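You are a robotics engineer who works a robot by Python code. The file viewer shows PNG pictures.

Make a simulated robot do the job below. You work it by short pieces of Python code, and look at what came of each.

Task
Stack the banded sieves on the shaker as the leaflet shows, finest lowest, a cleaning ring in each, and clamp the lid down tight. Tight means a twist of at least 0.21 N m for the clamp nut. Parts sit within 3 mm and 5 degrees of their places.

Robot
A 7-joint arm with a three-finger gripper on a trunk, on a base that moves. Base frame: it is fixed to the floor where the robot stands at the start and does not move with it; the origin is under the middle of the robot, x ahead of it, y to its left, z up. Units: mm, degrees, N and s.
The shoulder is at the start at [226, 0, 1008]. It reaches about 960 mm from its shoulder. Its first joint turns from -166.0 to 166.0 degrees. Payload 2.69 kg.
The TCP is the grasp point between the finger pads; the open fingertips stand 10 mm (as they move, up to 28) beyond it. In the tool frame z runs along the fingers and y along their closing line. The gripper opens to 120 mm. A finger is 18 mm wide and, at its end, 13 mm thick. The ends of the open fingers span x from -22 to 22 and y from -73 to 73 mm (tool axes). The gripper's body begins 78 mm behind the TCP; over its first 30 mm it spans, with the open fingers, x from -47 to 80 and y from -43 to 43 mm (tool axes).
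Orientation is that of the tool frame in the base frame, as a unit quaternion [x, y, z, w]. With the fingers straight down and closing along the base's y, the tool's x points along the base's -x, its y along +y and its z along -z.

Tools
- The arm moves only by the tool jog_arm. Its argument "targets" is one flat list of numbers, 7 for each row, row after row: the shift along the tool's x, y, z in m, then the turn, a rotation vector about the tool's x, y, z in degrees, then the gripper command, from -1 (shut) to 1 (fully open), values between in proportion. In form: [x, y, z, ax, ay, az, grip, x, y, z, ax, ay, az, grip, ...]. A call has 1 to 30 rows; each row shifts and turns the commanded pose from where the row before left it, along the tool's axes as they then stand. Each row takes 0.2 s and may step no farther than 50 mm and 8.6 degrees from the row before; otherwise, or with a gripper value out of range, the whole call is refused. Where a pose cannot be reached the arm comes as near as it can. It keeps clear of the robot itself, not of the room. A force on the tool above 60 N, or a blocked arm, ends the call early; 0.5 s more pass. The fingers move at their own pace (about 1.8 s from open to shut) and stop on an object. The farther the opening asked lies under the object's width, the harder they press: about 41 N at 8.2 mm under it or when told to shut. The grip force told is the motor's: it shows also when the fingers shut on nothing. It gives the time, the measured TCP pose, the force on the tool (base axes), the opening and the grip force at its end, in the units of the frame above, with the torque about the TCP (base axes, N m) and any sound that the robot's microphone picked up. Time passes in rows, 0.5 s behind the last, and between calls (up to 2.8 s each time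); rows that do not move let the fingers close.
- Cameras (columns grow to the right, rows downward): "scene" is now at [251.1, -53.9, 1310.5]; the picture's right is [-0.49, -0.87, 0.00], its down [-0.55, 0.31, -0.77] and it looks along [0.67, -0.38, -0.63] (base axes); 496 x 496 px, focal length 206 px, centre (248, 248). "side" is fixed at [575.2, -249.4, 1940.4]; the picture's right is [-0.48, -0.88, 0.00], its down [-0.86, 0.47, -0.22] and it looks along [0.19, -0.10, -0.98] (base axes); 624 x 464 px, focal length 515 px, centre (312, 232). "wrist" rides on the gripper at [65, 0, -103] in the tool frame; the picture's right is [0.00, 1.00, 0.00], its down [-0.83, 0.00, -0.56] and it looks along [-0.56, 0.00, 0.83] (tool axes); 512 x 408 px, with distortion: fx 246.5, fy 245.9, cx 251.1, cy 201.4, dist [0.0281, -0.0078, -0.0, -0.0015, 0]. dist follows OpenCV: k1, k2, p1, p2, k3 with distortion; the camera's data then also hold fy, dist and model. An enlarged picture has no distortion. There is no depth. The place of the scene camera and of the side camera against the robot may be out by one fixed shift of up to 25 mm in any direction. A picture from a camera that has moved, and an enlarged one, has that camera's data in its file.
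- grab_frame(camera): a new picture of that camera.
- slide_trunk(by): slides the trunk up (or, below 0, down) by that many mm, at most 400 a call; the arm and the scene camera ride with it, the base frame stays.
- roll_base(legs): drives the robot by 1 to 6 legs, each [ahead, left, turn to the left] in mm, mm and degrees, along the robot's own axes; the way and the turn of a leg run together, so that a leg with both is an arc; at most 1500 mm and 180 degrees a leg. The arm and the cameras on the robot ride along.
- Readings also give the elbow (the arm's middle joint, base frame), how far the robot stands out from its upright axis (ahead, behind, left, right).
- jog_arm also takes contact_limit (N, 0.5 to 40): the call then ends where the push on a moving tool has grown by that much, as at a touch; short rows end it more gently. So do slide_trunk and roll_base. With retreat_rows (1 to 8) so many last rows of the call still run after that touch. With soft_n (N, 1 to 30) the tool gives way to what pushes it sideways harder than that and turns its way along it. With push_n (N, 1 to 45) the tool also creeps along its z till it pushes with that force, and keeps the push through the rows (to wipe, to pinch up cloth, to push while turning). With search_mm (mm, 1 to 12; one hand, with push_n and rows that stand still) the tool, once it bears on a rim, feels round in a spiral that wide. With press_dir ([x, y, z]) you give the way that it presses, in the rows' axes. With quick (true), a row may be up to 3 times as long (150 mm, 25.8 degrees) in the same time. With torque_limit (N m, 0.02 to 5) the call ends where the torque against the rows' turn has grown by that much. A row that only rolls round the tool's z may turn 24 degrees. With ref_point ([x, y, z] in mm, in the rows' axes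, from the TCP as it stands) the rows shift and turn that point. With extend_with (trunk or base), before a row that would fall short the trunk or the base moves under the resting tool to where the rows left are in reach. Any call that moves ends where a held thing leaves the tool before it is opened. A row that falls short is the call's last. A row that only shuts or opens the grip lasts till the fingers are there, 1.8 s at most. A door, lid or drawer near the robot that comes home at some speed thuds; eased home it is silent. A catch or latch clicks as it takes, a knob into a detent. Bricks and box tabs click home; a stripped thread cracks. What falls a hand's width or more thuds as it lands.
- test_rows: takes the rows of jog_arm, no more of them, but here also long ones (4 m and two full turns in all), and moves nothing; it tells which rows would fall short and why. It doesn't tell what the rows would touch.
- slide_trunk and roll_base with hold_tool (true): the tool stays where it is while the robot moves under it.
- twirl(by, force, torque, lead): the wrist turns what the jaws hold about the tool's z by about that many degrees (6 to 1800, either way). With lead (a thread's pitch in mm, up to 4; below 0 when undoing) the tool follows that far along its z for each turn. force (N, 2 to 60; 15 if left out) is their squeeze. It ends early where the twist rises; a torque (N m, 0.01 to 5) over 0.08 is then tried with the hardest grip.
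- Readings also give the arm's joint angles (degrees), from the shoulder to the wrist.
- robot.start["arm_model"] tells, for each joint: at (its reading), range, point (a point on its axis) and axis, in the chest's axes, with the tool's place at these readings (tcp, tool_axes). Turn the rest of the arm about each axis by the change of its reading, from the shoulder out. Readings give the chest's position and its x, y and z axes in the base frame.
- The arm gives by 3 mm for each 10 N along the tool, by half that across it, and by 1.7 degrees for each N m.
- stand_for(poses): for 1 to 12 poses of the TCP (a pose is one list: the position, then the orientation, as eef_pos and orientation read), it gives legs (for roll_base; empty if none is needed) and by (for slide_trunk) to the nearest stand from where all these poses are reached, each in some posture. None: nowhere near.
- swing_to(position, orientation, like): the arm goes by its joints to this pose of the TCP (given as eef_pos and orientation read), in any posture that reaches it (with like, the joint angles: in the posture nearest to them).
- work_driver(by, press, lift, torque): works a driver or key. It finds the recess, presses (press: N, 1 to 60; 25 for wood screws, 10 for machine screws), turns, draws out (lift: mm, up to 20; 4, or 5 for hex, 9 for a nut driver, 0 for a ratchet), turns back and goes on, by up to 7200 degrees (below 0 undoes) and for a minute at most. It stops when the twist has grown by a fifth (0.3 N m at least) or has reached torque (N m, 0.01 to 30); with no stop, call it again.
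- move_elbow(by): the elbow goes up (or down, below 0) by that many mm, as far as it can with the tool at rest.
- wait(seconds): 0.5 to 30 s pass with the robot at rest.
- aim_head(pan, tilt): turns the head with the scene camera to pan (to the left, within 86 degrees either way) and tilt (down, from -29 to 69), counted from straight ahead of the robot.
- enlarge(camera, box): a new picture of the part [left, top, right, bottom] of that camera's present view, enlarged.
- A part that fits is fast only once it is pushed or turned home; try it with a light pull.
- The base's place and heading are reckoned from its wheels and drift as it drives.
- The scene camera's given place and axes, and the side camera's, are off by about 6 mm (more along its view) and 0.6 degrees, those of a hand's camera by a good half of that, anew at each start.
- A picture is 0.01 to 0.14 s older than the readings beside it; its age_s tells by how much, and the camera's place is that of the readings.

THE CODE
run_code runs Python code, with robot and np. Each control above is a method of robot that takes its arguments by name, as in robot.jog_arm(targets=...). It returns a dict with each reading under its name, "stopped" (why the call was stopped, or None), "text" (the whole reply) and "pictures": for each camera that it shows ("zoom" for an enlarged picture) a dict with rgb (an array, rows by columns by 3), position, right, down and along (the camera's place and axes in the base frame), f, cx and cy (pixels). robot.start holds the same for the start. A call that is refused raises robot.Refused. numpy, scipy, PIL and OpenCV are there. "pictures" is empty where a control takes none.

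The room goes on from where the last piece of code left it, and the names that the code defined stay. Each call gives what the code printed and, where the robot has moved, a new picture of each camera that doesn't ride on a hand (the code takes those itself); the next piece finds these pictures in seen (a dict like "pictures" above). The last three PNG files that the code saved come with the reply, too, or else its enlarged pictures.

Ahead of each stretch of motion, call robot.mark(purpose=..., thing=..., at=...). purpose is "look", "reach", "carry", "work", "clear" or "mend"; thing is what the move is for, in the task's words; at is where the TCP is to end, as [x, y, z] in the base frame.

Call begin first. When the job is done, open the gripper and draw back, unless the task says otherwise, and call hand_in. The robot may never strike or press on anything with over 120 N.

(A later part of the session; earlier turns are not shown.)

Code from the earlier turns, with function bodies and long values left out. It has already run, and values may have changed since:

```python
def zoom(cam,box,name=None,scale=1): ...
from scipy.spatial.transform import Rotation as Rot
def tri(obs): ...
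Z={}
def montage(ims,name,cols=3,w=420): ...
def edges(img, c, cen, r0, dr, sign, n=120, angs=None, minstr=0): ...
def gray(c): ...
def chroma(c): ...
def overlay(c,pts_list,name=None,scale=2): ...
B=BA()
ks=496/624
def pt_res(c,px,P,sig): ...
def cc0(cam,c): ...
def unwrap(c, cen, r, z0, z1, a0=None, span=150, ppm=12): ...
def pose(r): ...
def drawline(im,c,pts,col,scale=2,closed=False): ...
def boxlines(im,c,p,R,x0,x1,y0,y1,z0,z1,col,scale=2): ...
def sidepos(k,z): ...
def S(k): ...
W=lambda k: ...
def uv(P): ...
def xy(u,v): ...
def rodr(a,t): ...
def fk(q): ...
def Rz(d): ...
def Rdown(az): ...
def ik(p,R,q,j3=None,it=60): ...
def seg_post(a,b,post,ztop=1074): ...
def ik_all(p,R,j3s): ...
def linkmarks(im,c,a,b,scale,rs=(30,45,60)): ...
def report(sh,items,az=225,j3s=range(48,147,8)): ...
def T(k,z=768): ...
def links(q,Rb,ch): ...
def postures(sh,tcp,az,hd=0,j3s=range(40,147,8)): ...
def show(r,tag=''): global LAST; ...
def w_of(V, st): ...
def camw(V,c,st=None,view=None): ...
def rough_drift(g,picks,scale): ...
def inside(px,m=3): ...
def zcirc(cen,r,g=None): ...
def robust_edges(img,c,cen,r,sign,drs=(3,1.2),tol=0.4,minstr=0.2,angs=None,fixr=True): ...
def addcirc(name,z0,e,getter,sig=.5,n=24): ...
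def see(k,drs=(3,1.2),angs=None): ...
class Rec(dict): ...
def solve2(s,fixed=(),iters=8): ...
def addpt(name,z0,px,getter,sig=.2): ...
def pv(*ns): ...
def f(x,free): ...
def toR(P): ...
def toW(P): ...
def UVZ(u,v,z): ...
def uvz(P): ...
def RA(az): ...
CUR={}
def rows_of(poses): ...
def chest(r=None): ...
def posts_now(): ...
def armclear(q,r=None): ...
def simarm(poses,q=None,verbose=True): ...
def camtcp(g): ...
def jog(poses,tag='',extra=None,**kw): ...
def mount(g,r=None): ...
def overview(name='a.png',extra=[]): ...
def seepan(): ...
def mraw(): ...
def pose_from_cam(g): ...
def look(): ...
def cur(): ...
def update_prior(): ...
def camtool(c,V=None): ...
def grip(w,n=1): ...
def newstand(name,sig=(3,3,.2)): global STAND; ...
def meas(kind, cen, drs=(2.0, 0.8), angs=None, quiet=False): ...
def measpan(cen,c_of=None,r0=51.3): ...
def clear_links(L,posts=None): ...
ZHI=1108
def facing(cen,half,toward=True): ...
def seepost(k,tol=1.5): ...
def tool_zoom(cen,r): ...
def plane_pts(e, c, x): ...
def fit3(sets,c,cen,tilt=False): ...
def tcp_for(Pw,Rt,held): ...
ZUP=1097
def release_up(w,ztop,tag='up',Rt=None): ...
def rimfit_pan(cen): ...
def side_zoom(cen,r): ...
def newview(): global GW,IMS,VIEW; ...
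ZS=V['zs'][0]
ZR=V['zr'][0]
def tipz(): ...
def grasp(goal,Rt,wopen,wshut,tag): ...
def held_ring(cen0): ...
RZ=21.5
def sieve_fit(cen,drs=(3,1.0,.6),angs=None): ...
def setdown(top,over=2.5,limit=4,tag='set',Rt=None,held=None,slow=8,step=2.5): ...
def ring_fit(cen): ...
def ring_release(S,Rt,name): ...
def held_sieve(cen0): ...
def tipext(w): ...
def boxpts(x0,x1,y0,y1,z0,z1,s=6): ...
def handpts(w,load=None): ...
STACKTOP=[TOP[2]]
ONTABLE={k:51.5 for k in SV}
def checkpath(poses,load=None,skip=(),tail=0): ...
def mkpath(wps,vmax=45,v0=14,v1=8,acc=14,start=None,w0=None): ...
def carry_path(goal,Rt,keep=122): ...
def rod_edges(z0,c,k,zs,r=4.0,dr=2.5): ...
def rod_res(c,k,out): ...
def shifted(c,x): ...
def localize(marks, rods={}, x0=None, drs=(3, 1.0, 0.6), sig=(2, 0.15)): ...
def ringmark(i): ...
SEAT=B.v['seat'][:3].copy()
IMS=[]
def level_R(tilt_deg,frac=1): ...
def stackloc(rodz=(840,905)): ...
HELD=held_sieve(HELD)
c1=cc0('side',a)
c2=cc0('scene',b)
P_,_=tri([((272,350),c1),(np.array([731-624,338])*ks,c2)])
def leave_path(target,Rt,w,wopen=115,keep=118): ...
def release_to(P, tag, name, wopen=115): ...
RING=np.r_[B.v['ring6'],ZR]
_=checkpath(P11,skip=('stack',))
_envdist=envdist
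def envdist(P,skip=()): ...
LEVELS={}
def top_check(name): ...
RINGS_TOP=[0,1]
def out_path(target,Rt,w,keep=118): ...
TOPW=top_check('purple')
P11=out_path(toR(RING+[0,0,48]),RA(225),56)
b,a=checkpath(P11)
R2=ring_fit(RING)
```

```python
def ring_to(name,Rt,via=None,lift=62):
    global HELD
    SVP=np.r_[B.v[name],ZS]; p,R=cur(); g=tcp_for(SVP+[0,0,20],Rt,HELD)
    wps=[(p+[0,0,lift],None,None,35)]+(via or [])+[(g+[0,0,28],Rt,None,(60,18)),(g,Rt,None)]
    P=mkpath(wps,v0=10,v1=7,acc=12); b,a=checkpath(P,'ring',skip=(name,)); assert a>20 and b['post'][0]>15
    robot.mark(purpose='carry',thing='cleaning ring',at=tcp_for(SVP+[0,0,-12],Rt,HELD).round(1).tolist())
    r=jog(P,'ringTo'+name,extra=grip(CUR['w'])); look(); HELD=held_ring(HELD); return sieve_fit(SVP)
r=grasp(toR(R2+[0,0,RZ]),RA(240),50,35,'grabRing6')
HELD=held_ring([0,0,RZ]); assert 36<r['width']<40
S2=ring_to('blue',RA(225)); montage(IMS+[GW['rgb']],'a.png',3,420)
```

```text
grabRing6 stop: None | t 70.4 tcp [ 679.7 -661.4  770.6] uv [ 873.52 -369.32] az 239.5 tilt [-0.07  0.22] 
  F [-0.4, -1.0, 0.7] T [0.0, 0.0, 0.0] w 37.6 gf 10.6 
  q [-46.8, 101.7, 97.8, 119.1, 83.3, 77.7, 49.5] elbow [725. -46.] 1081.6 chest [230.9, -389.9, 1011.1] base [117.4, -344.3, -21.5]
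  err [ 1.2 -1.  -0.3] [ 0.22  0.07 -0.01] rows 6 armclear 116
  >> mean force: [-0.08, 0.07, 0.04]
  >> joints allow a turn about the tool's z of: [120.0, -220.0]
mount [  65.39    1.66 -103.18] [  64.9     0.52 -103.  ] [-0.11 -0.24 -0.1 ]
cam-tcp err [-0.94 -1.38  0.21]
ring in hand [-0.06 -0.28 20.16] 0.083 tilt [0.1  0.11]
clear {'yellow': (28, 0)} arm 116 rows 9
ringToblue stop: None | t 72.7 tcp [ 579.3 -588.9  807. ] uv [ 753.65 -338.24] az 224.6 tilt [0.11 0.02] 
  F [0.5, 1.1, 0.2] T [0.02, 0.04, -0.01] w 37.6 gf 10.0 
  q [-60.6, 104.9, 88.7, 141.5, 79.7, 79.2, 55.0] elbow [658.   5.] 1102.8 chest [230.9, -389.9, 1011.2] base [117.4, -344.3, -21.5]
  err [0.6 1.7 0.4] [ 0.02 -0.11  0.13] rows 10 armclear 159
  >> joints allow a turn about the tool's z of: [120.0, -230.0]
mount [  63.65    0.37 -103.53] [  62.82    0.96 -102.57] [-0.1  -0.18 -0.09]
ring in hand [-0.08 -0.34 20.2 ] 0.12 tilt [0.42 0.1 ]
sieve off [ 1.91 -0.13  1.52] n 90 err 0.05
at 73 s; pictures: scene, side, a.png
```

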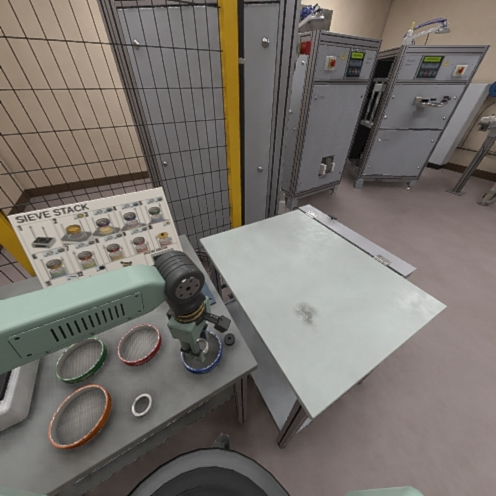

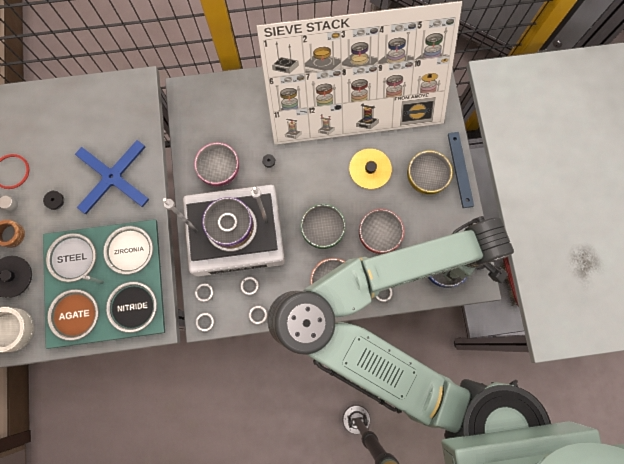

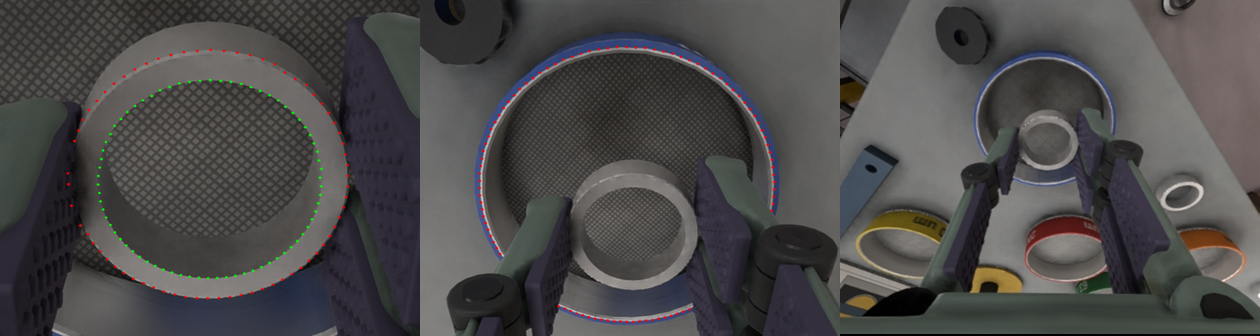

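```python
def calm(Rt):
    p,R=cur(); d=Rot.from_matrix(Rt@R.T).as_rotvec()
    return Rot.from_rotvec(d*0.4).as_matrix()@R
def ring_in_and_grab(S2,name,az=225):
    global HELD
    r=setdown(S2+[0,0,-12],over=2.5,limit=2.5,Rt=calm(RA(az)),tag='ringDown',slow=5)
    H2=held_ring(HELD); p,R=cur(); S3=sieve_fit(S2); d=toW(p+R@H2)-S3; print('ring - sieve',d)
    assert np.hypot(*d[:2])<1.8 and d[2]<-10, 'ring off'
    S4=ring_release(S3,calm(RA(az)),name); im=list(IMS)
    r=grasp(toR(S4-[0,0,2.5]),calm(RA(az)),120,97.5,'grab'+name); assert 99<r['width']<104
    HELD=held_sieve([0,0,-2.5]); H2=held_ring(HELD+[0,0,11.5]); print('ring - sieve in hand',H2-HELD); ONTABLE.pop(name,None); montage(im+IMS,'a.png',4,320)
ring_in_and_grab(S2,'blue')
def aim():
    d=SEAT[:2]-TOPW[:2]; n=np.linalg.norm(d); return np.r_[TOPW[:2]+d*min(1,.5/max(n,1e-6)),TOPW[2]+25]
STACKTOP[0]=TOPW[2]
goal=tcp_for(aim()+[0,0,11],RA(225),HELD); P10=carry_path(goal,RA(225)); _=checkpath(P10,'sieve')
```

```text
ringDown stop: stopped in row 9: the force on the tool changed by as much as was asked; the commanded pose now lies on the row's line, as far along as the tool got | t 75.1 tcp [ 580.8 -592.1  776.6] uv [ 756.21 -340.68] az 224.6 tilt [0.11 0.02] 
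  F [-0.4, -0.5, 0.4] T [0.0, -0.02, -0.02] w 37.6 gf 10.4 
  q [-59.0, 103.1, 94.5, 141.3, 85.3, 77.1, 53.8] elbow [671.   2.] 1090.1 chest [230.9, -389.9, 1011.1] base [117.4, -344.3, -21.5]
  err [ 0.2 -1.4  2.9] [ 0.05 -0.06  0.09] rows 10 armclear 147
  >> joints allow a turn about the tool's z of: [110.0, -230.0]
  >> stopped in row 9: the force on the tool changed by as much as was asked; the commanded pose now lies on the row's line, as far along as the tool got
mount [  63.02    0.31 -103.32] [  63.35   -0.   -103.33] [ 0.09 -0.11 -0.03]
held - target [ 0.77 -0.93  1.18]
ring in hand [-0.24 -0.31 20.39] 0.117 tilt [ 0.01 -0.22]
sieve off [ 0.27 -0.43  0.66] n 84 err 0.051
ring - sieve [  0.64  -0.41 -11.66]
release stop: None | t 77.2 tcp [ 580.8 -592.   802.1] uv [ 756.17 -340.58] az 224.6 tilt [-0.2  -0.16] 
  F [0.4, -0.2, 0.1] T [-0.01, 0.01, 0.01] w 119.4 gf 0.1 
  q [-60.3, 104.5, 89.9, 141.1, 80.6, 78.7, 55.1] elbow [663.   6.] 1102.0 chest [230.9, -389.9, 1011.1] base [117.4, -344.3, -21.5]
mount [  63.25    0.93 -101.53] [  63.57    0.09 -101.99] [-0.01 -0.08  0.04]
sieve off [-0.34  0.04 -1.81] n 120 err 0.05
ring - sieve [  0.59  -0.4  -11.59]
grabblue stop: None | t 79.7 tcp [ 581.3 -590.9  765.2] uv [ 756.24 -339.38] az 224.6 tilt [-0.22 -0.05] 
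  F [-0.2, -0.1, 0.6] T [-0.01, -0.03, 0.01] w 101.6 gf 16.0 
  q [-58.8, 102.3, 96.6, 141.2, 87.1, 76.2, 53.7] elbow [671.   2.] 1082.6 chest [230.9, -389.9, 1011.1] base [117.4, -344.3, -21.5]
  err [0.6 0.5 0.9] [0.03 0.12 0.02] rows 7 armclear 144
  >> mean force: [-0.01, 0.11, 0.18]
  >> joints allow a turn about the tool's z of: [110.0, -230.0]
mount [  64.07    0.41 -102.55] [  63.58    0.28 -102.78] [-0.15 -0.06  0.03]
cam-tcp err [0.32 0.24 0.94]
sieve in hand [ 0.44 -0.07 -2.67] 0.052 120 tilt [ 0.36 -0.04]
ring in hand [ 0.11 -0.67  8.87] 0.113 tilt [ 0.42 -0.18]
ring - sieve in hand [-0.33 -0.6  11.53]
clear {'post': (15, 16), 'stack': (6, 26)} arm 65 rows 27
at 80 s; pictures: scene, side, a.png
```

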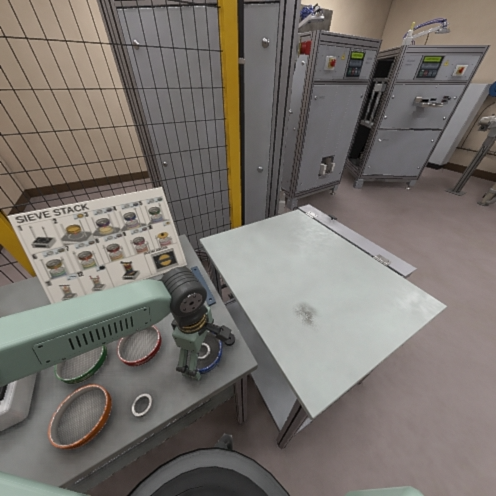

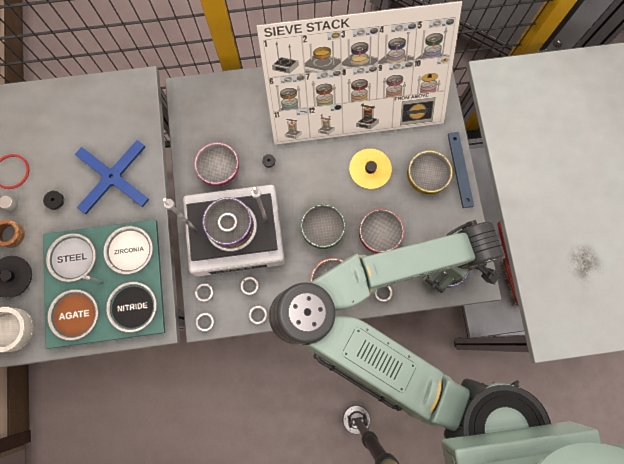

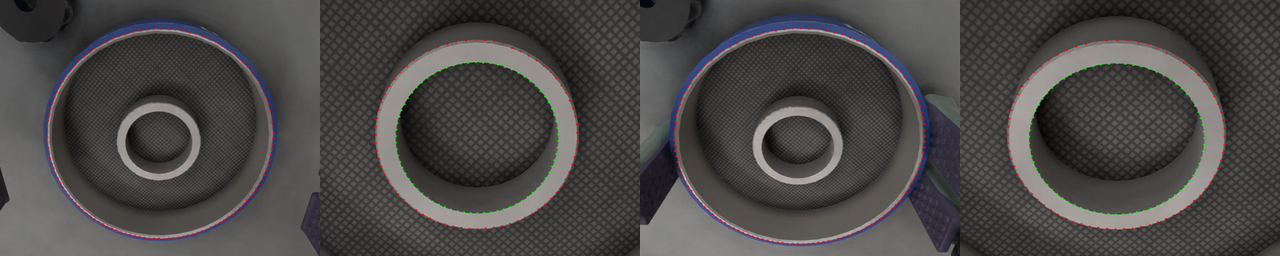

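```python
B.v['rs']=np.array([49.85]); STACKERR=np.array([1.5,1.0,-.4])
LABEL={'purple':'purple 32 um sieve','blue':'blue 45 um sieve','green':'green 63 um sieve','yellow':'yellow 90 um sieve','orange':'orange 125 um sieve','red':'red 200 um sieve','pink':'pink 315 um sieve'}
def carry(name,keep=122):
    global HELD
    HELD=held_sieve(HELD); STACKTOP[0]=TOPW[2]
    goal=tcp_for(aim()+[0,0,11]-STACKERR,RA(225),HELD); P=carry_path(goal,RA(225),keep); b,a=checkpath(P,'sieve',skip=()); assert a>20 and b['post'][0]>=12
    assert robot.test_rows(targets=rows_of(P))['text']=='every row is in reach'
    robot.mark(purpose='carry',thing=LABEL[name],at=(goal-[0,0,11]).round(1).tolist())
    r=jog(P,'carry'+name,extra=grip(CUR['w'])); look(); hover_meas()
def hover_meas():
    global HELD
    HELD=held_sieve(HELD); H2=held_ring(HELD+[0,0,11.8]); print('ring - sieve in hand',H2-HELD)
    z=TOPW[2]; stackloc((z-20,z+55)); p,R=cur(); d=toW(p+R@HELD)-aim(); print('held - target',d.round(2)); return d
carry('blue'); montage(IMS+[GW['rgb']],'a.png',4,320)
```

```text
sieve in hand [ 0.17 -0.07 -2.29] 0.075 120 tilt [ 0.41 -0.02]
clear {'post': (14, 17), 'stack': (7, 26)} arm 64 rows 27
Traceback (most recent call last):
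  File "code70", line 15, in <module>
    carry('blue'); montage(IMS+[GW['rgb']],'a.png',4,320)
    ~~~~~^^^^^^^^
  File "code70", line 8, in carry
    assert robot.test_rows(targets=rows_of(P))['text']=='every row is in reach'
           ^^^^^^^^^^^^^^^^^^^^^^^^^^^^^^^^^^^^^^^^^^^^^^^^^^^^^^^^^^^^^^^^^^^^
AssertionError
at 80 s; pictures: scene, side, 288_zoom.png
```

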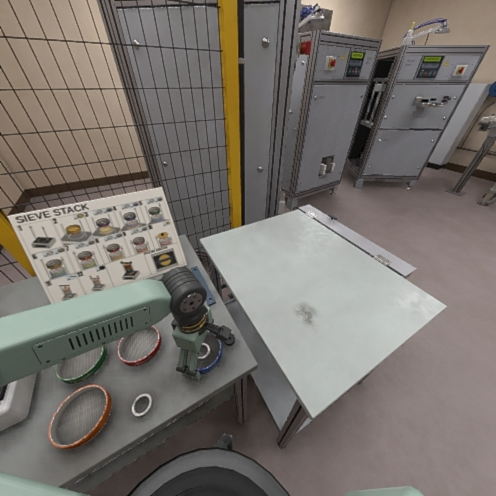

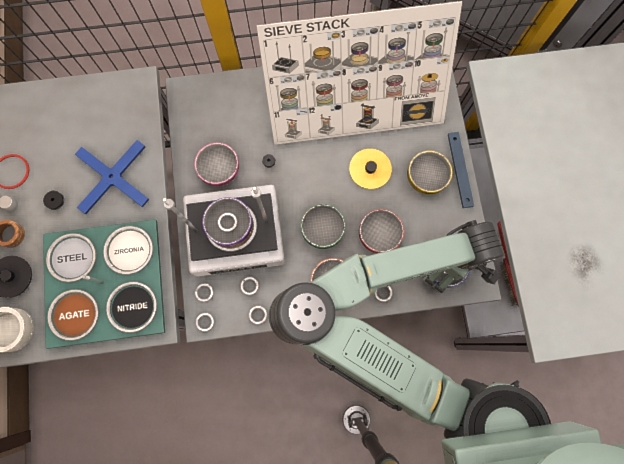

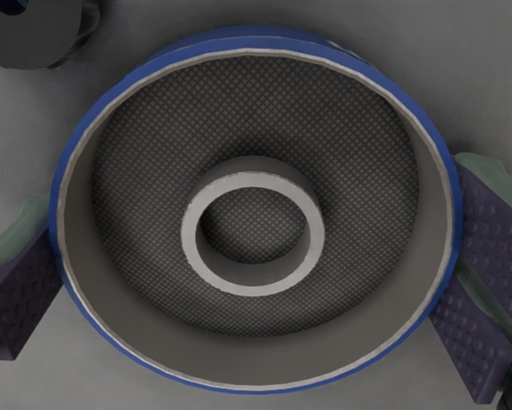

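```python
goal=tcp_for(aim()+[0,0,11]-STACKERR,RA(225),HELD); P=carry_path(goal,RA(225)); print(robot.test_rows(targets=rows_of(P))['text']); o=simarm(P)
```

```text
would fall short: row 13, 14, 15, 16, 17 (row 13: the arm would meet the robot's body; short by 36.0 mm and 0.0 degrees; another posture of the arm reaches the last pose; with extend_with the robot looks for a place from which the rows are in reach)
[ 771. -342.  765.] [-59. 102.  97. 141.  87.  76.  54.] [ 682.   -1. 1084.] 144
[ 771. -342.  779.] [-59. 103.  94. 141.  85.  77.  54.] [ 679.   -0. 1091.] 149
[ 771. -341.  805.] [-61. 105.  89. 141.  80.  79.  56.] [ 671.    1. 1104.] 158
[ 775. -326.  840.] [-64. 107.  83. 140.  74.  81.  60.] [ 650.   11. 1118.] 179
[ 784. -296.  872.] [-70. 107.  78. 137.  69.  85.  67.] [ 617.   25. 1125.] 202
[ 793. -265.  904.] [-75. 108.  74. 134.  66.  89.  74.] [ 590.   35. 1130.] 215
[ 802. -233.  936.] [-79. 108.  70. 129.  63.  93.  80.] [ 569.   41. 1134.] 220
[ 812. -202.  967.] [-81. 108.  67. 124.  61.  98.  86.] [ 553.   43. 1138.] 221
[ 821. -171.  999.] [-83. 109.  65. 118.  60. 102.  92.] [ 543.   43. 1144.] 221
[ 830. -139. 1031.] [-83. 110.  63. 111.  60. 106.  98.] [ 539.   42. 1151.] 222
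[ 839. -108. 1061.] [-83. 112.  62. 104.  61. 110. 104.] [ 538.   38. 1159.] 226
[ 848.  -79. 1085.] [-83. 113.  62.  97.  62. 113. 109.] [ 541.   34. 1165.] 229
[ 856.  -50. 1103.] [-82. 115.  63.  90.  63. 114. 115.] [ 543.   29. 1176.] 234
[ 867.  -11. 1111.] [-82. 117.  67.  83.  64. 114. 123.] [ 545.   23. 1186.] 232
[ 879.   29. 1111.] [-80. 117.  70.  75.  67. 114. 131.] [ 555.   20. 1186.] 224
[ 889.   63. 1111.] [-78. 118.  74.  67.  69. 114. 137.] [ 568.   16. 1187.] 219
[ 897.   91. 1111.] [-75. 118.  77.  60.  71. 114. 143.] [ 582.   11. 1187.] 216
[ 903.  113. 1111.] [-73. 118.  80.  53.  72. 114. 149.] [ 597.    4. 1188.] 213
[ 907.  127. 1106.] [-71. 118.  81.  49.  73. 114. 152.] [ 607.    2. 1184.] 207
[ 908.  131. 1091.] [-72. 117.  81.  51.  74. 113. 151.] [ 603.    8. 1177.] 198
[ 908.  131. 1069.] [-74. 115.  81.  55.  74. 111. 149.] [ 594.   17. 1167.] 184
[ 908.  131. 1041.] [-76. 113.  82.  60.  74. 108. 147.] [ 584.   27. 1155.] 165
[ 908.  131. 1006.] [-78. 110.  82.  65.  75. 105. 145.] [ 575.   37. 1139.] 140
[908. 131. 973.] [-79. 108.  83.  68.  76. 102. 144.] [ 568.   45. 1124.] 114
[908. 131. 947.] [-80. 106.  84.  71.  77. 100. 143.] [ 563.   50. 1111.] 94
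[908. 131. 927.] [-81. 104.  85.  72.  78.  99. 142.] [ 560.   54. 1102.] 79
[908. 131. 913.] [-81. 103.  86.  73.  78.  97. 142.] [ 559.   56. 1095.] 69
[908. 131. 906.] [-81. 103.  86.  74.  79.  97. 141.] [ 558.   57. 1091.] 64
at 80 s; pictures: scene, side
```

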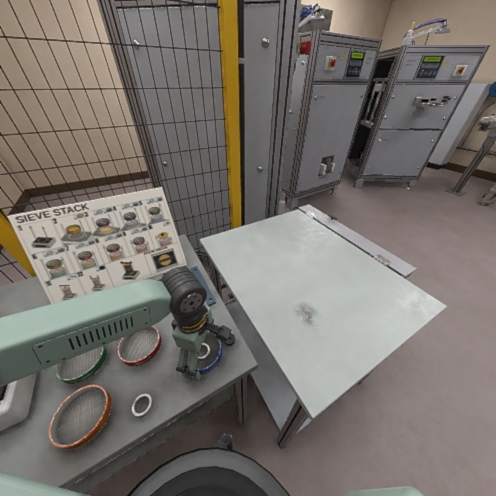

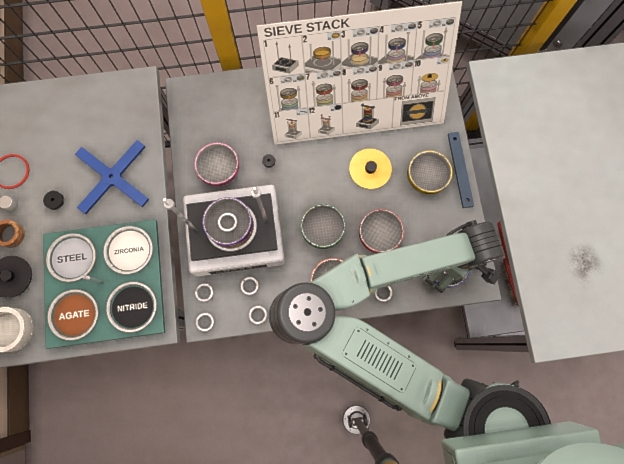

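```python
def carry_path(goal,Rt,mid=(935,-66)):
    p,R=cur(); top=np.r_[goal[:2],ZHI]
    return mkpath([(p+[0,0,60],None,None,35),(toR(UVZ(*mid,ZHI+3)),None,None,(110,40),34),(top+[0,0,3],Rt,None,(14,22),13),(goal,Rt,None)],v0=10,v1=6,vmax=46,acc=13)
def reach_ok(P):
    t=robot.test_rows(targets=rows_of(P))['text']
    if t!='every row is in reach': print(t)
    return t=='every row is in reach'
def carry(name,mid=(935,-66)):
    global HELD
    STACKTOP[0]=TOPW[2]
    goal=tcp_for(aim()+[0,0,11]-STACKERR,RA(225),HELD); P=carry_path(goal,RA(225),mid); b,a=checkpath(P,'sieve',skip=()); assert a>20 and b['post'][0]>=12
    assert reach_ok(P)
    robot.mark(purpose='carry',thing=LABEL[name],at=(goal-[0,0,11]).round(1).tolist())
    r=jog(P,'carry'+name,extra=grip(CUR['w'])); look(); return hover_meas()
d=carry('blue'); montage(IMS+[GW['rgb']],'a.png',4,320)
```

```text
clear {'post': (15, 17), 'stack': (7, 27)} arm 64 rows 28
carryblue stop: None | t 85.7 tcp [ 884.9 -203.9  905.7] uv [898.52 131.47] az 224.5 tilt [ 0.14 -0.09] 
  F [-0.8, 0.9, -1.2] T [-0.01, 0.04, -0.01] w 101.6 gf 15.9 
  q [-81.1, 101.3, 84.6, 74.0, 80.5, 98.1, 141.2] elbow [548.  64.] 1085.6 chest [231.0, -389.9, 1011.0] base [117.4, -344.3, -21.5]
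  err [ 0.2 -0.5 -0.2] [-0.09 -0.14 -0.  ] rows 29 armclear 64
  >> joints allow a turn about the tool's z of: [30.0, -260.0]
mount [  63.48    1.01 -103.  ] [  63.55    1.07 -102.15] [ 0.03 -0.11 -0.1 ]
sieve in hand [ 0.08 -0.02 -2.31] 0.05 120 tilt [ 0.38 -0.06]
ring in hand [ 0.1 -0.7  8.7] 0.082 tilt [ 0.37 -0.03]
ring - sieve in hand [ 0.02 -0.68 11.01]
view error [ 1.29 -0.28 -0.03 -0.01  0.01 -0.08] {'seat': (80, -0.05), 'ring0': (60, -0.01), 'pink': (73, -0.0), 'pR': (12, 0.02, 7.8), 'pL': (18, -0.11, 7.8)}
held - target [-0.06 -1.16 11.64]
at 86 s; pictures: scene, side, a.png
```

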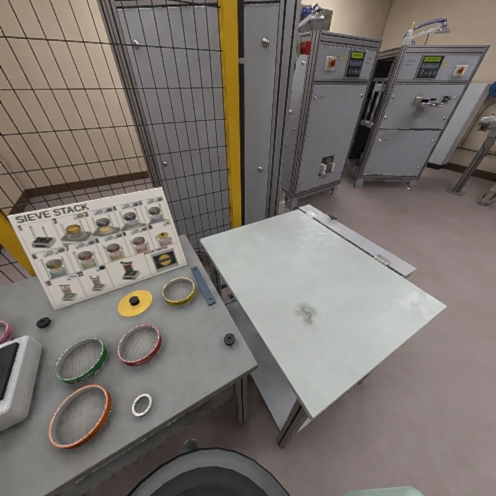

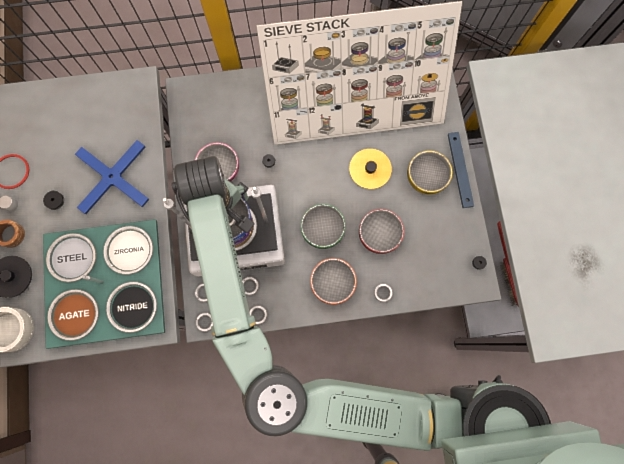

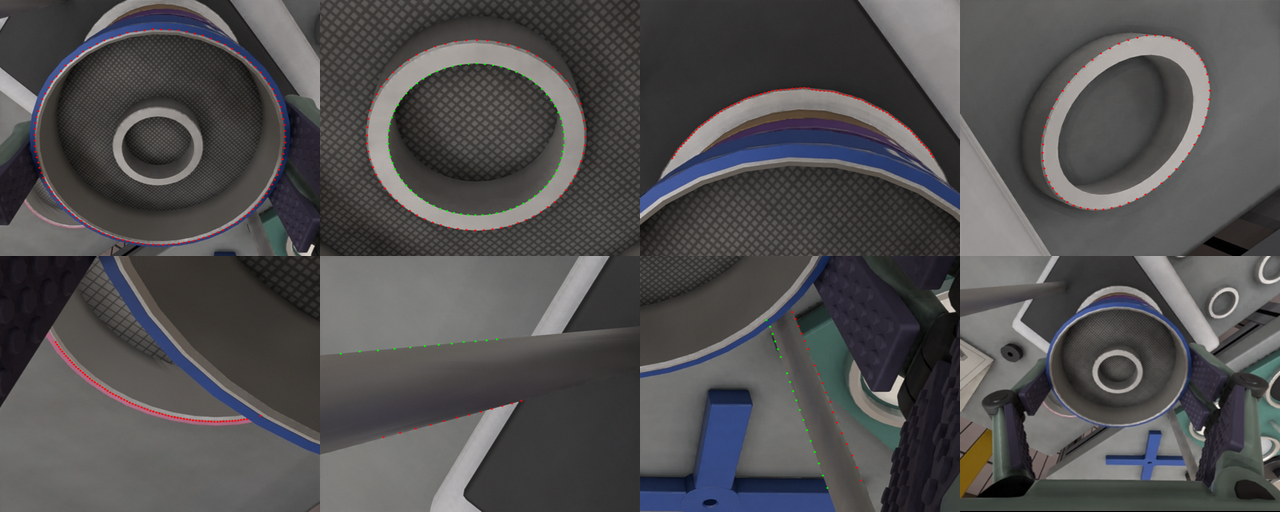

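```python
def seat_it(name):
    T_=aim(); r=setdown(T_,over=3,limit=5,Rt=level_R([.4,0],.4),tag='seat'+name,slow=6)
    d=hover_meas(); assert abs(d[2])<1.5 and np.hypot(*d[:2])<1.5, 'not seated'
    return d
d=seat_it('blue'); STACKTOP[0]=TOPW[2]+25
def front_path(zx,target,Rt,w,start=None,ufront=800,w0=None):
    # from the stack's axis at height zx, out between the posts to the front, then down to a ring
    p,R=start or cur(); tw=uvz(toW(target)); st=uv(SEAT)
    return mkpath([(toR(UVZ(ufront,st[1]+(tw[1]-st[1])*.1,zx)),R,w,(30,40),30),(target+[0,0,60],Rt,w,(70,35)),(target,Rt,w)],v0=12,v1=7,vmax=44,acc=12,start=start,w0=w0)
RING=np.r_[B.v['ring2'],ZR]; p,R=cur()
for zx in (1005,):
    up=mkpath([(np.r_[p[:2],STACKTOP[0]+45],R,115,5),(np.r_[p[:2],zx],RA(225),56)],v0=8,v1=12,w0=115)
    P=up+front_path(zx,toR(RING+[0,0,48]),RA(200),52,start=up[-1][:2],w0=56)[1:]
    checkpath(P,skip=()); print(reach_ok(P)); o=simarm(P)
```

```text
seatblue stop: stopped in row 6: the force on the tool changed by as much as was asked; the commanded pose now lies on the row's line, as far along as the tool got | t 87.4 tcp [ 886.3 -203.4  896.4] uv [899.64 132.44] az 224.5 tilt [ 0.14 -0.09] 
  F [0.0, 1.2, 0.0] T [0.02, -0.03, 0.02] w 101.6 gf 16.0 
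  q [-81.4, 100.5, 85.1, 74.6, 81.0, 97.3, 141.0] elbow [548.  64.] 1076.8 chest [230.9, -389.9, 1011.0] base [117.4, -344.3, -21.5]
  err [ 0.1 -0.9  4.9] [-0.   -0.22  0.15] rows 6 armclear 58
  >> joints allow a turn about the tool's z of: [30.0, -290.0]
  >> stopped in row 6: the force on the tool changed by as much as was asked; the commanded pose now lies on the row's line, as far along as the tool got
mount [  65.52    0.58 -102.1 ] [  64.12   -0.4  -102.25] [ 0.01 -0.1  -0.09]
held - target [-1.58 -1.48  1.5 ]
sieve in hand [-0.33 -0.   -1.34] 0.218 120 tilt [-1.04  0.01]
ring in hand [-0.5  -0.71  9.46] 0.087 tilt [-1.07  0.08]
ring - sieve in hand [-0.17 -0.71 10.8 ]
view error [ 1.35  1.11 -0.09  0.03 -0.04 -0.09] {'seat': (80, -0.05), 'ring0': (60, 0.04), 'pink': (80, 0.0), 'pR': (14, 0.0, 7.8), 'pL': (17, -0.1, 7.8)}
held - target [ 0.26 -0.24  0.5 ]
clear {'post': (23, 4), 'shaker': (12, 16), 'stack': (6, 0)} arm 58 rows 18
True
[909. 132. 896.] [-81. 100.  85.  74.  81.  97. 141.] [ 558.   59. 1079.] 58
[909. 132. 907.] [-81. 101.  85.  74.  81.  98. 141.] [ 559.   58. 1085.] 65
[909. 132. 929.] [-80. 103.  84.  72.  80. 100. 142.] [ 562.   55. 1096.] 80
[909. 132. 956.] [-80. 105.  82.  70.  78. 102. 143.] [ 566.   50. 1109.] 101
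[909. 132. 978.] [-79. 107.  82.  67.  77. 104. 144.] [ 571.   45. 1120.] 117
[909. 132. 994.] [-78. 108.  81.  66.  77. 105. 144.] [ 574.   41. 1127.] 130
[ 909.  132. 1005.] [-77. 109.  81.  64.  76. 106. 145.] [ 577.   39. 1132.] 137
[ 896.  131. 1005.] [-80. 109.  80.  68.  76. 106. 144.] [ 562.   43. 1133.] 143
[ 870.  131. 1005.] [-85. 109.  78.  73.  75. 106. 143.] [ 535.   50. 1133.] 152
[ 835.  130. 1005.] [-91. 108.  77.  80.  74. 106. 142.] [ 498.   55. 1132.] 164
[806. 129. 995.] [-96. 107.  76.  86.  73. 105. 141.] [ 467.   58. 1127.] 167
[795. 125. 965.] [-99. 105.  76.  91.  75. 103. 146.] [ 451.   62. 1109.] 149
[790. 121. 928.] [-100.  101.   78.   95.   78.  101.  151.] [ 441.   67. 1088.] 126
[786. 117. 892.] [-101.   98.   80.   98.   80.   99.  157.] [ 433.   70. 1068.] 110
[783. 115. 862.] [-102.   96.   82.  100.   83.   97.  161.] [ 427.   72. 1051.] 102
[782. 113. 837.] [-103.   94.   84.  102.   85.   95.  161.] [ 424.   73. 1039.] 98
[781. 113. 818.] [-103.   92.   86.  102.   87.   94.  161.] [ 423.   73. 1029.] 95
[781. 113. 805.] [-103.   92.   87.  102.   88.   93.  161.] [ 422.   73. 1022.] 94
[781. 113. 797.] [-103.   91.   88.  103.   89.   92.  161.] [ 422.   73. 1019.] 94
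at 87 s; pictures: scene, side, 310_zoom.png, 311_zoom.png, 312_zoom.png
```

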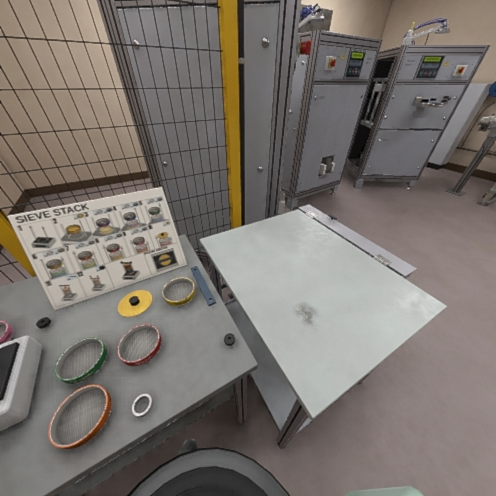

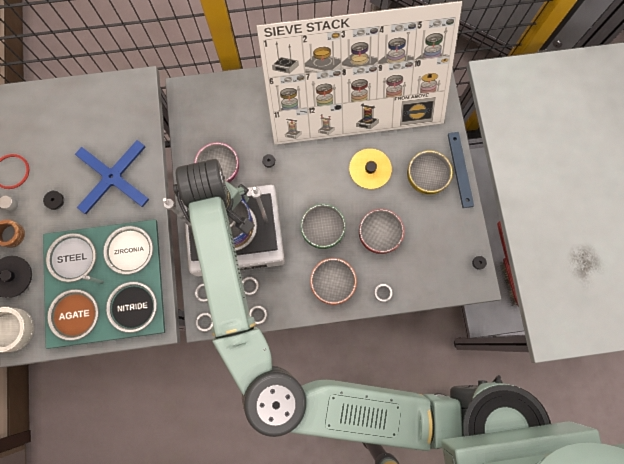

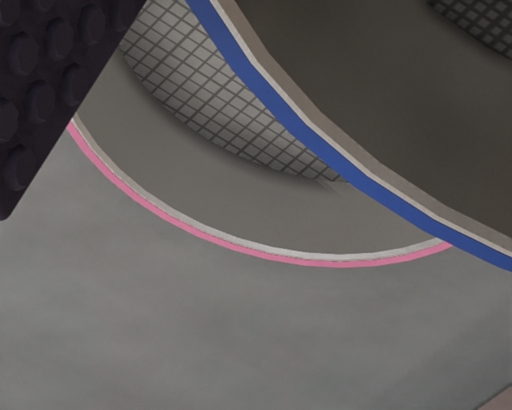

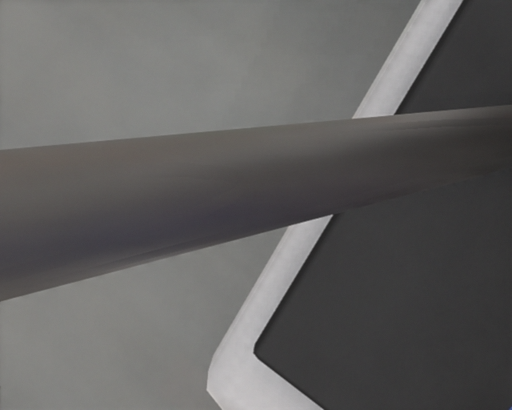

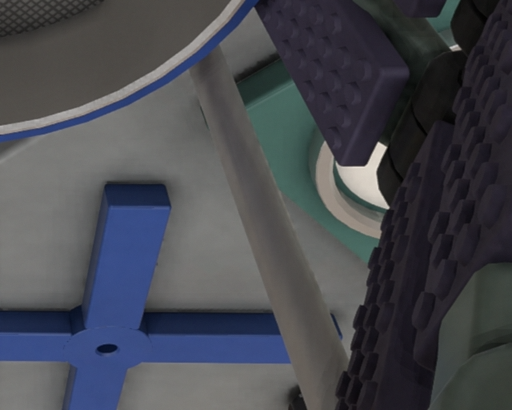

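```python
def top_check(name,rings=(0,1)):
    cen=np.r_[TOPW[:2],TOPW[2]+25]; z=cen[2]; zc=cur()[0][2]
    localize([('seat',SEAT,56.0,gray,-1,facing(SEAT,45))]+[ringmark(i) for i in rings],rods={'pR':np.arange(860,min(zc-20,1010),6),'pL':np.arange(z-10,min(zc-10,1000),4)})
    x=CUR['x']; z0=zcirc(cen,52); c=shifted(camw(B.v,z0),x); rs=49.85; cen2=cen.copy()
    for dr in (2.5,.8,.5):
        e,st=edges(chroma(z0),c,cen2,rs,dr,1); e=e[st>.3*np.percentile(st,70)]; cen2,er=fit3([(e,rs)],c,cen2)
    t,_=fit3([(e,rs)],c,cen2,True); IMS.append(overlay(z0,[e],scale=1))
    Rg=cen2+[0,0,-11.5]; z1=zcirc(Rg,23); c=shifted(camw(B.v,z1),x)
    for dr in (2,.8,.5):
        e1,_=edges(gray(z1),c,Rg,20,dr,-1,n=72); e2,_=edges(gray(z1),c,Rg,16,dr,1,n=72); Rg,_=fit3([(e1,19.97),(e2,15.97)],c,Rg)
    print(name,'top - seat',(cen2-SEAT).round(2),'expected z',round(cen[2]-SEAT[2],1),'tilt',np.degrees(t[3:]).round(2),'n',len(e),'| ring - seat',(Rg-SEAT).round(2)); LEVELS[name]=(cen2,Rg)
    return np.r_[cen2[:2],cen[2]],cen2[2]-cen[2],np.degrees(np.hypot(*t[3:]))
def release_narrow(name,zx,w=56):
    p,R=cur(); robot.mark(purpose='clear',thing=LABEL[name],at=np.r_[p[:2],zx].round(1).tolist())
    up=mkpath([(np.r_[p[:2],TOPW[2]+25+42],R,115,5),(np.r_[p[:2],zx],calm(RA(225)),w)],v0=8,v1=12,w0=115)
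    up[-2]=(*up[-2][:2],w)
    r=robot.jog_arm(targets=grip(115)+rows_of(up)); CUR['w']=w; show(r,'up'); look()
release_narrow('blue',1008); NEW,dz,tl=top_check('blue'); montage(IMS+[GW['rgb']],'a.png',4,320)
```

```text
up stop: None | t 89.5 tcp [ 886.1 -204.  1008.2] uv [899.67 131.81] az 224.5 tilt [-0.22 -0.05] 
  F [-0.3, -0.2, 1.6] T [0.01, 0.01, -0.01] w 55.7 gf 0.0 
  q [-77.2, 109.1, 80.6, 63.8, 76.4, 106.7, 145.1] elbow [568.  43.] 1134.4 chest [230.9, -389.9, 1011.0] base [117.4, -344.3, -21.5]
mount [  64.68   -0.9  -102.45] [  64.12   -1.68 -101.91] [-0.01 -0.01 -0.18]
view error [ 0.05  3.58  2.45 -0.28 -0.13 -0.01] {'seat': (80, -0.0), 'ring0': (60, 0.0), 'ring1': (51, 0.04), 'pR': (20, -0.0, 8.0), 'pL': (5, 0.22, 7.4)}
blue top - seat [-0.04  0.69 77.78] expected z 76.0 tilt [ 0.23 -0.16] n 116 | ring - seat [ 0.32  0.11 66.96]
at 89 s; pictures: scene, side, a.png
```

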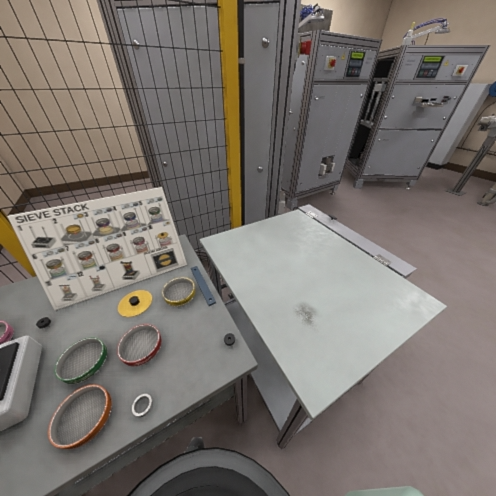

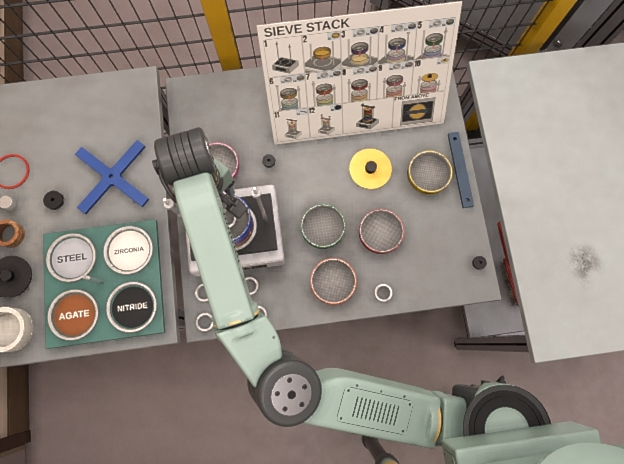

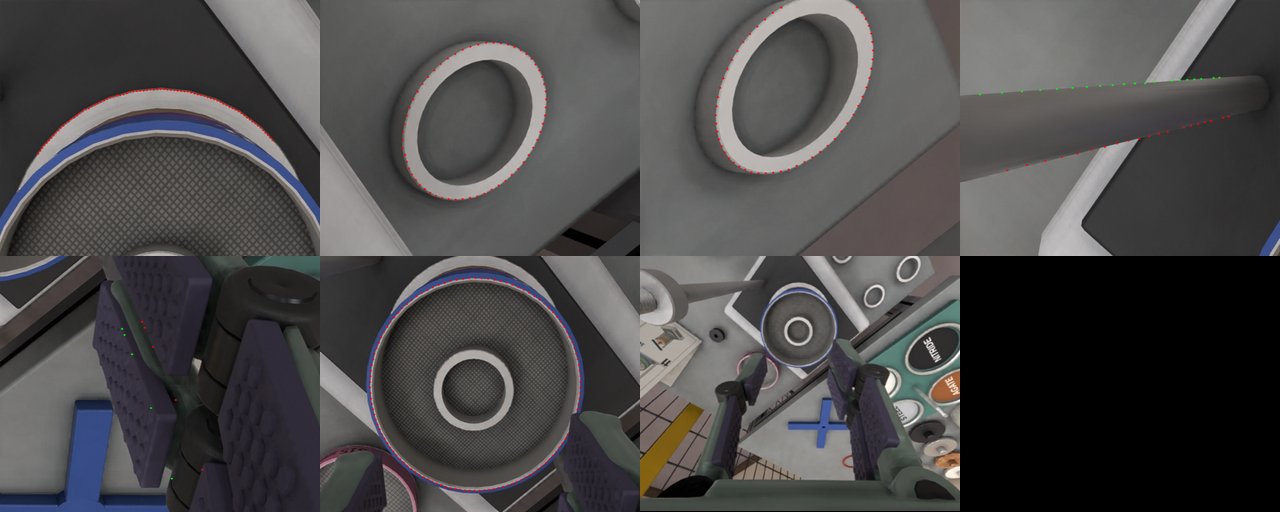

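```python
def top_check(name,rings=(0,1),pl=False,extra=[]):
    cen=np.r_[TOPW[:2],TOPW[2]+25]; z=cen[2]; zc=cur()[0][2]
    rods={'pR':np.arange(860,min(zc-20,1010),6)}
    if pl: rods['pL']=np.arange(z-10,min(zc-10,1000),4)
    localize([('seat',SEAT,56.0,gray,-1,facing(SEAT,45))]+[ringmark(i) for i in rings]+extra,rods=rods,sig=(1.2,.1),x0=[1.3,.8,0,0,0,0])
    x=CUR['x']; z0=zcirc(cen,52); c=shifted(camw(B.v,z0),x); rs=49.85; cen2=cen.copy()
    for dr in (2.5,.8,.5):
        e,st=edges(chroma(z0),c,cen2,rs,dr,1); e=e[st>.3*np.percentile(st,70)]; cen2,er=fit3([(e,rs)],c,cen2)
    t,_=fit3([(e,rs)],c,cen2,True); IMS.append(overlay(z0,[e],scale=1))
    Rg=cen2+[0,0,-11.5]; z1=zcirc(Rg,23); c=shifted(camw(B.v,z1),x)
    for dr in (2,.8,.5):
        e1,_=edges(gray(z1),c,Rg,20,dr,-1,n=72); e2,_=edges(gray(z1),c,Rg,16,dr,1,n=72); Rg,_=fit3([(e1,19.97),(e2,15.97)],c,Rg)
    print(name,'top - seat',(cen2-SEAT).round(2),'expected z',round(cen[2]-SEAT[2],1),'tilt',np.degrees(t[3:]).round(2),'n',len(e),'| ring - seat',(Rg-SEAT).round(2)); LEVELS[name]=(cen2,Rg)
    return np.r_[cen2[:2],cen[2]],cen2[2]-cen[2],np.degrees(np.hypot(*t[3:]))
IMS=[]
NEW,dz,tl=top_check('blue',extra=[('pink',np.r_[B.v['pink'],ZS],49.8,chroma,1,None)]); montage(IMS,'a.png',4,320)
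```

```text
view error [ 0.76  2.08  0.41  0.03  0.01 -0.01] {'seat': (80, 0.0), 'ring0': (60, -0.01), 'ring1': (51, 0.04), 'pink': (39, -0.15), 'pR': (20, 0.03, 7.93)}
blue top - seat [ 0.13  0.39 75.74] expected z 76.0 tilt [0.15 0.03] n 116 | ring - seat [ 0.45 -0.17 65.07]
at 89 s; pictures: a.png
```

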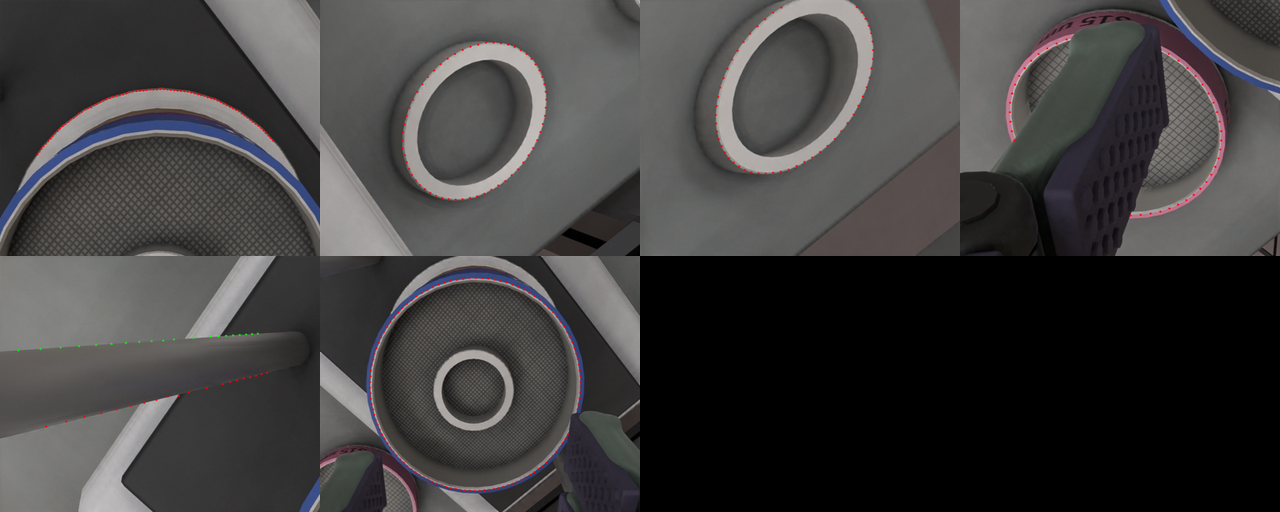

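```python
TOPW=NEW; STACKTOP[0]=TOPW[2]
RING=np.r_[B.v['ring2'],ZR]
P=front_path(1008,toR(RING+[0,0,48]-STACKERR*.5),RA(200),52); b,a=checkpath(P); assert reach_ok(P) and b['post'][0]>15 and b['shaker'][0]>8
robot.mark(purpose='reach',thing='cleaning ring',at=toR(RING+[0,0,RZ]).round(1).tolist())
r=jog(P,'overRing2'); look(); R2=ring_fit(RING); print('ring off',R2-RING); overview('b.png')
```

```text
clear {'post': (23, 0), 'shaker': (13, 11), 'stack': (30, 11)} arm 95 rows 12
overRing2 stop: None | t 92.2 tcp [ 759.1 -173.1  796.9] uv [770.13 114.47] az 199.8 tilt [-0.11  0.12] 
  F [0.3, -0.3, -1.2] T [-0.01, 0.0, 0.0] w 51.7 gf 0.0 
  q [-103.3, 90.7, 87.5, 102.9, 88.9, 92.3, 160.3] elbow [409.  79.] 1017.3 chest [231.0, -389.9, 1011.0] base [117.4, -344.3, -21.5]
  err [-0.3  0.1 -0.6] [0.12 0.11 0.32] rows 12 armclear 95
  >> joints allow a turn about the tool's z of: [10.0, -330.0]
mount [  64.74    0.52 -102.47] [  64.19   -0.08 -102.87] [ 0.05 -0.03 -0.1 ]
ring off [-1.35 -1.56  1.52]
at 92 s; pictures: scene, side, b.png
```

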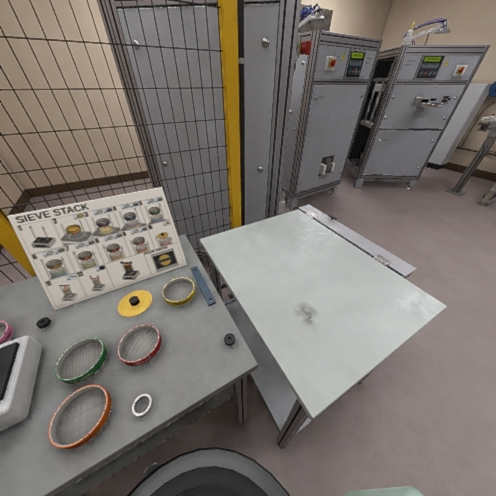

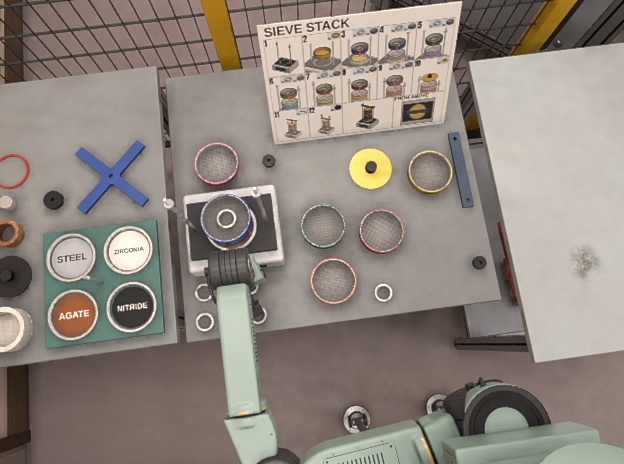

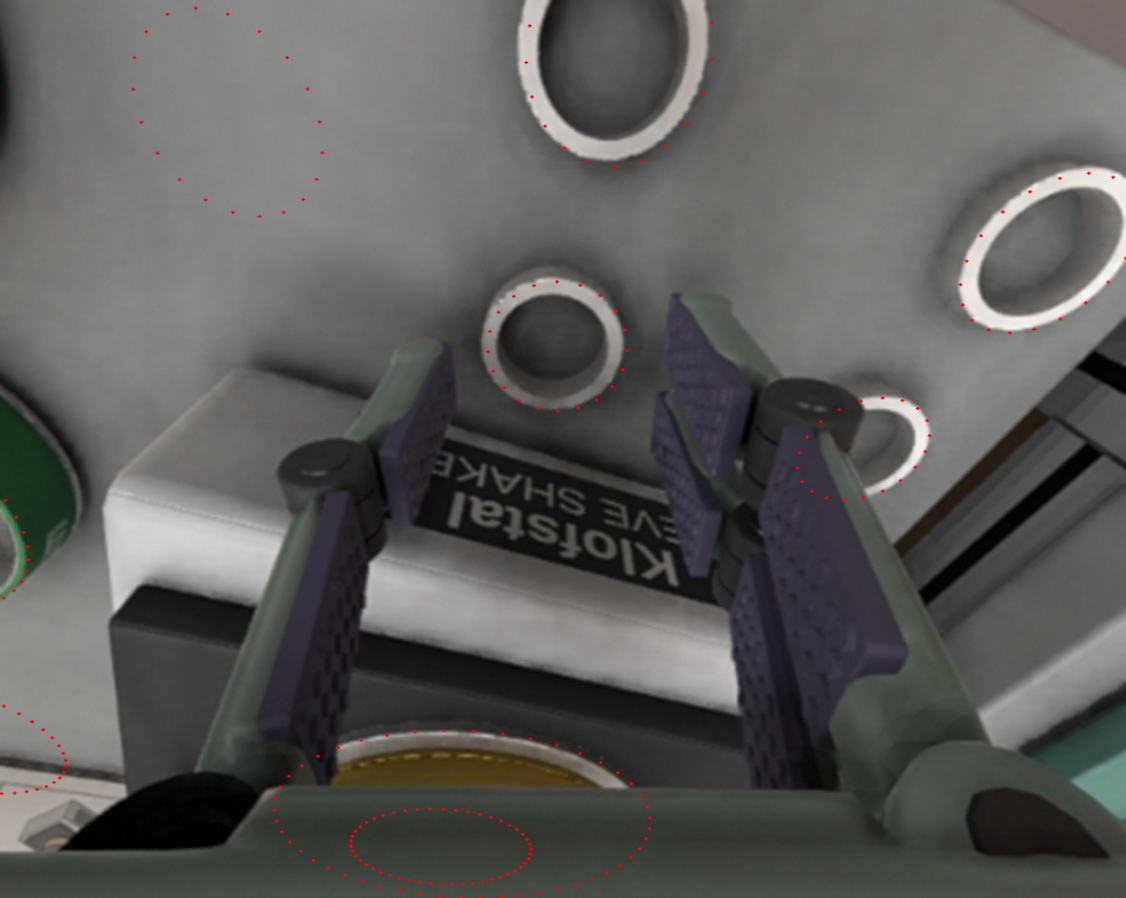

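```python
r=grasp(toR(R2+[0,0,RZ-.5]),calm(RA(200)),52,35,'grabRing2')
HELD=held_ring([0,0,RZ]); assert 36<r['width']<40
S2=ring_to('green',RA(225),via=[(toR(UVZ(790,-30,836)),None,None,55)]); montage(IMS+[GW['rgb']],'b.png',3,420)
```

```text
grabRing2 stop: None | t 94.1 tcp [ 758.8 -175.3  772. ] uv [770.65 112.31] az 199.4 tilt [0.   0.11] 
  F [-0.2, -0.6, 0.4] T [0.0, 0.01, -0.01] w 38.5 gf 11.9 
  q [-103.2, 89.0, 89.8, 103.2, 91.0, 90.4, 160.4] elbow [410.  76.] 1004.9 chest [230.9, -389.9, 1011.0] base [117.4, -344.3, -21.5]
  err [-0.  -1.1  0.2] [-0.   -0.02 -0.29] rows 6 armclear 93
  >> mean force: [0.08, 0.04, 0.04]
  >> joints allow a turn about the tool's z of: [10.0, -330.0]
mount [  63.34    0.25 -101.8 ] [  63.57    0.04 -102.28] [ 0.03 -0.05 -0.1 ]
cam-tcp err [ 0.49 -1.17 -0.5 ]
ring in hand [ 0.03 -0.25 21.57] 0.081 tilt [0.35 0.04]
clear {'shaker': (9, 3), 'stack': (29, 0), 'orange': (36, 5)} arm 68 rows 12
ringTogreen stop: None | t 97.3 tcp [ 798.3 -387.2  811.1] uv [884.42 -70.77] az 224.8 tilt [-0.18 -0.27] 
  F [0.3, 0.9, -0.4] T [0.0, -0.04, -0.01] w 38.5 gf 11.7 
  q [-81.0, 94.7, 88.3, 108.6, 84.7, 89.9, 107.3] elbow [549.  69.] 1041.0 chest [231.0, -389.9, 1011.0] base [117.4, -344.3, -21.5]
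  err [0.7 0.1 3.1] [-0.27  0.18  0.35] rows 13 armclear 67
  >> joints allow a turn about the tool's z of: [60.0, -280.0]
mount [  65.04   -0.77 -101.89] [  64.6    -1.18 -103.11] [-0.14 -0.15 -0.08]
ring in hand [ 0.05 -0.31 21.6 ] 0.085 tilt [0.82 0.11]
sieve off [-0.43 -2.16  1.51] n 92 err 0.05
at 97 s; pictures: scene, side, b.png
```

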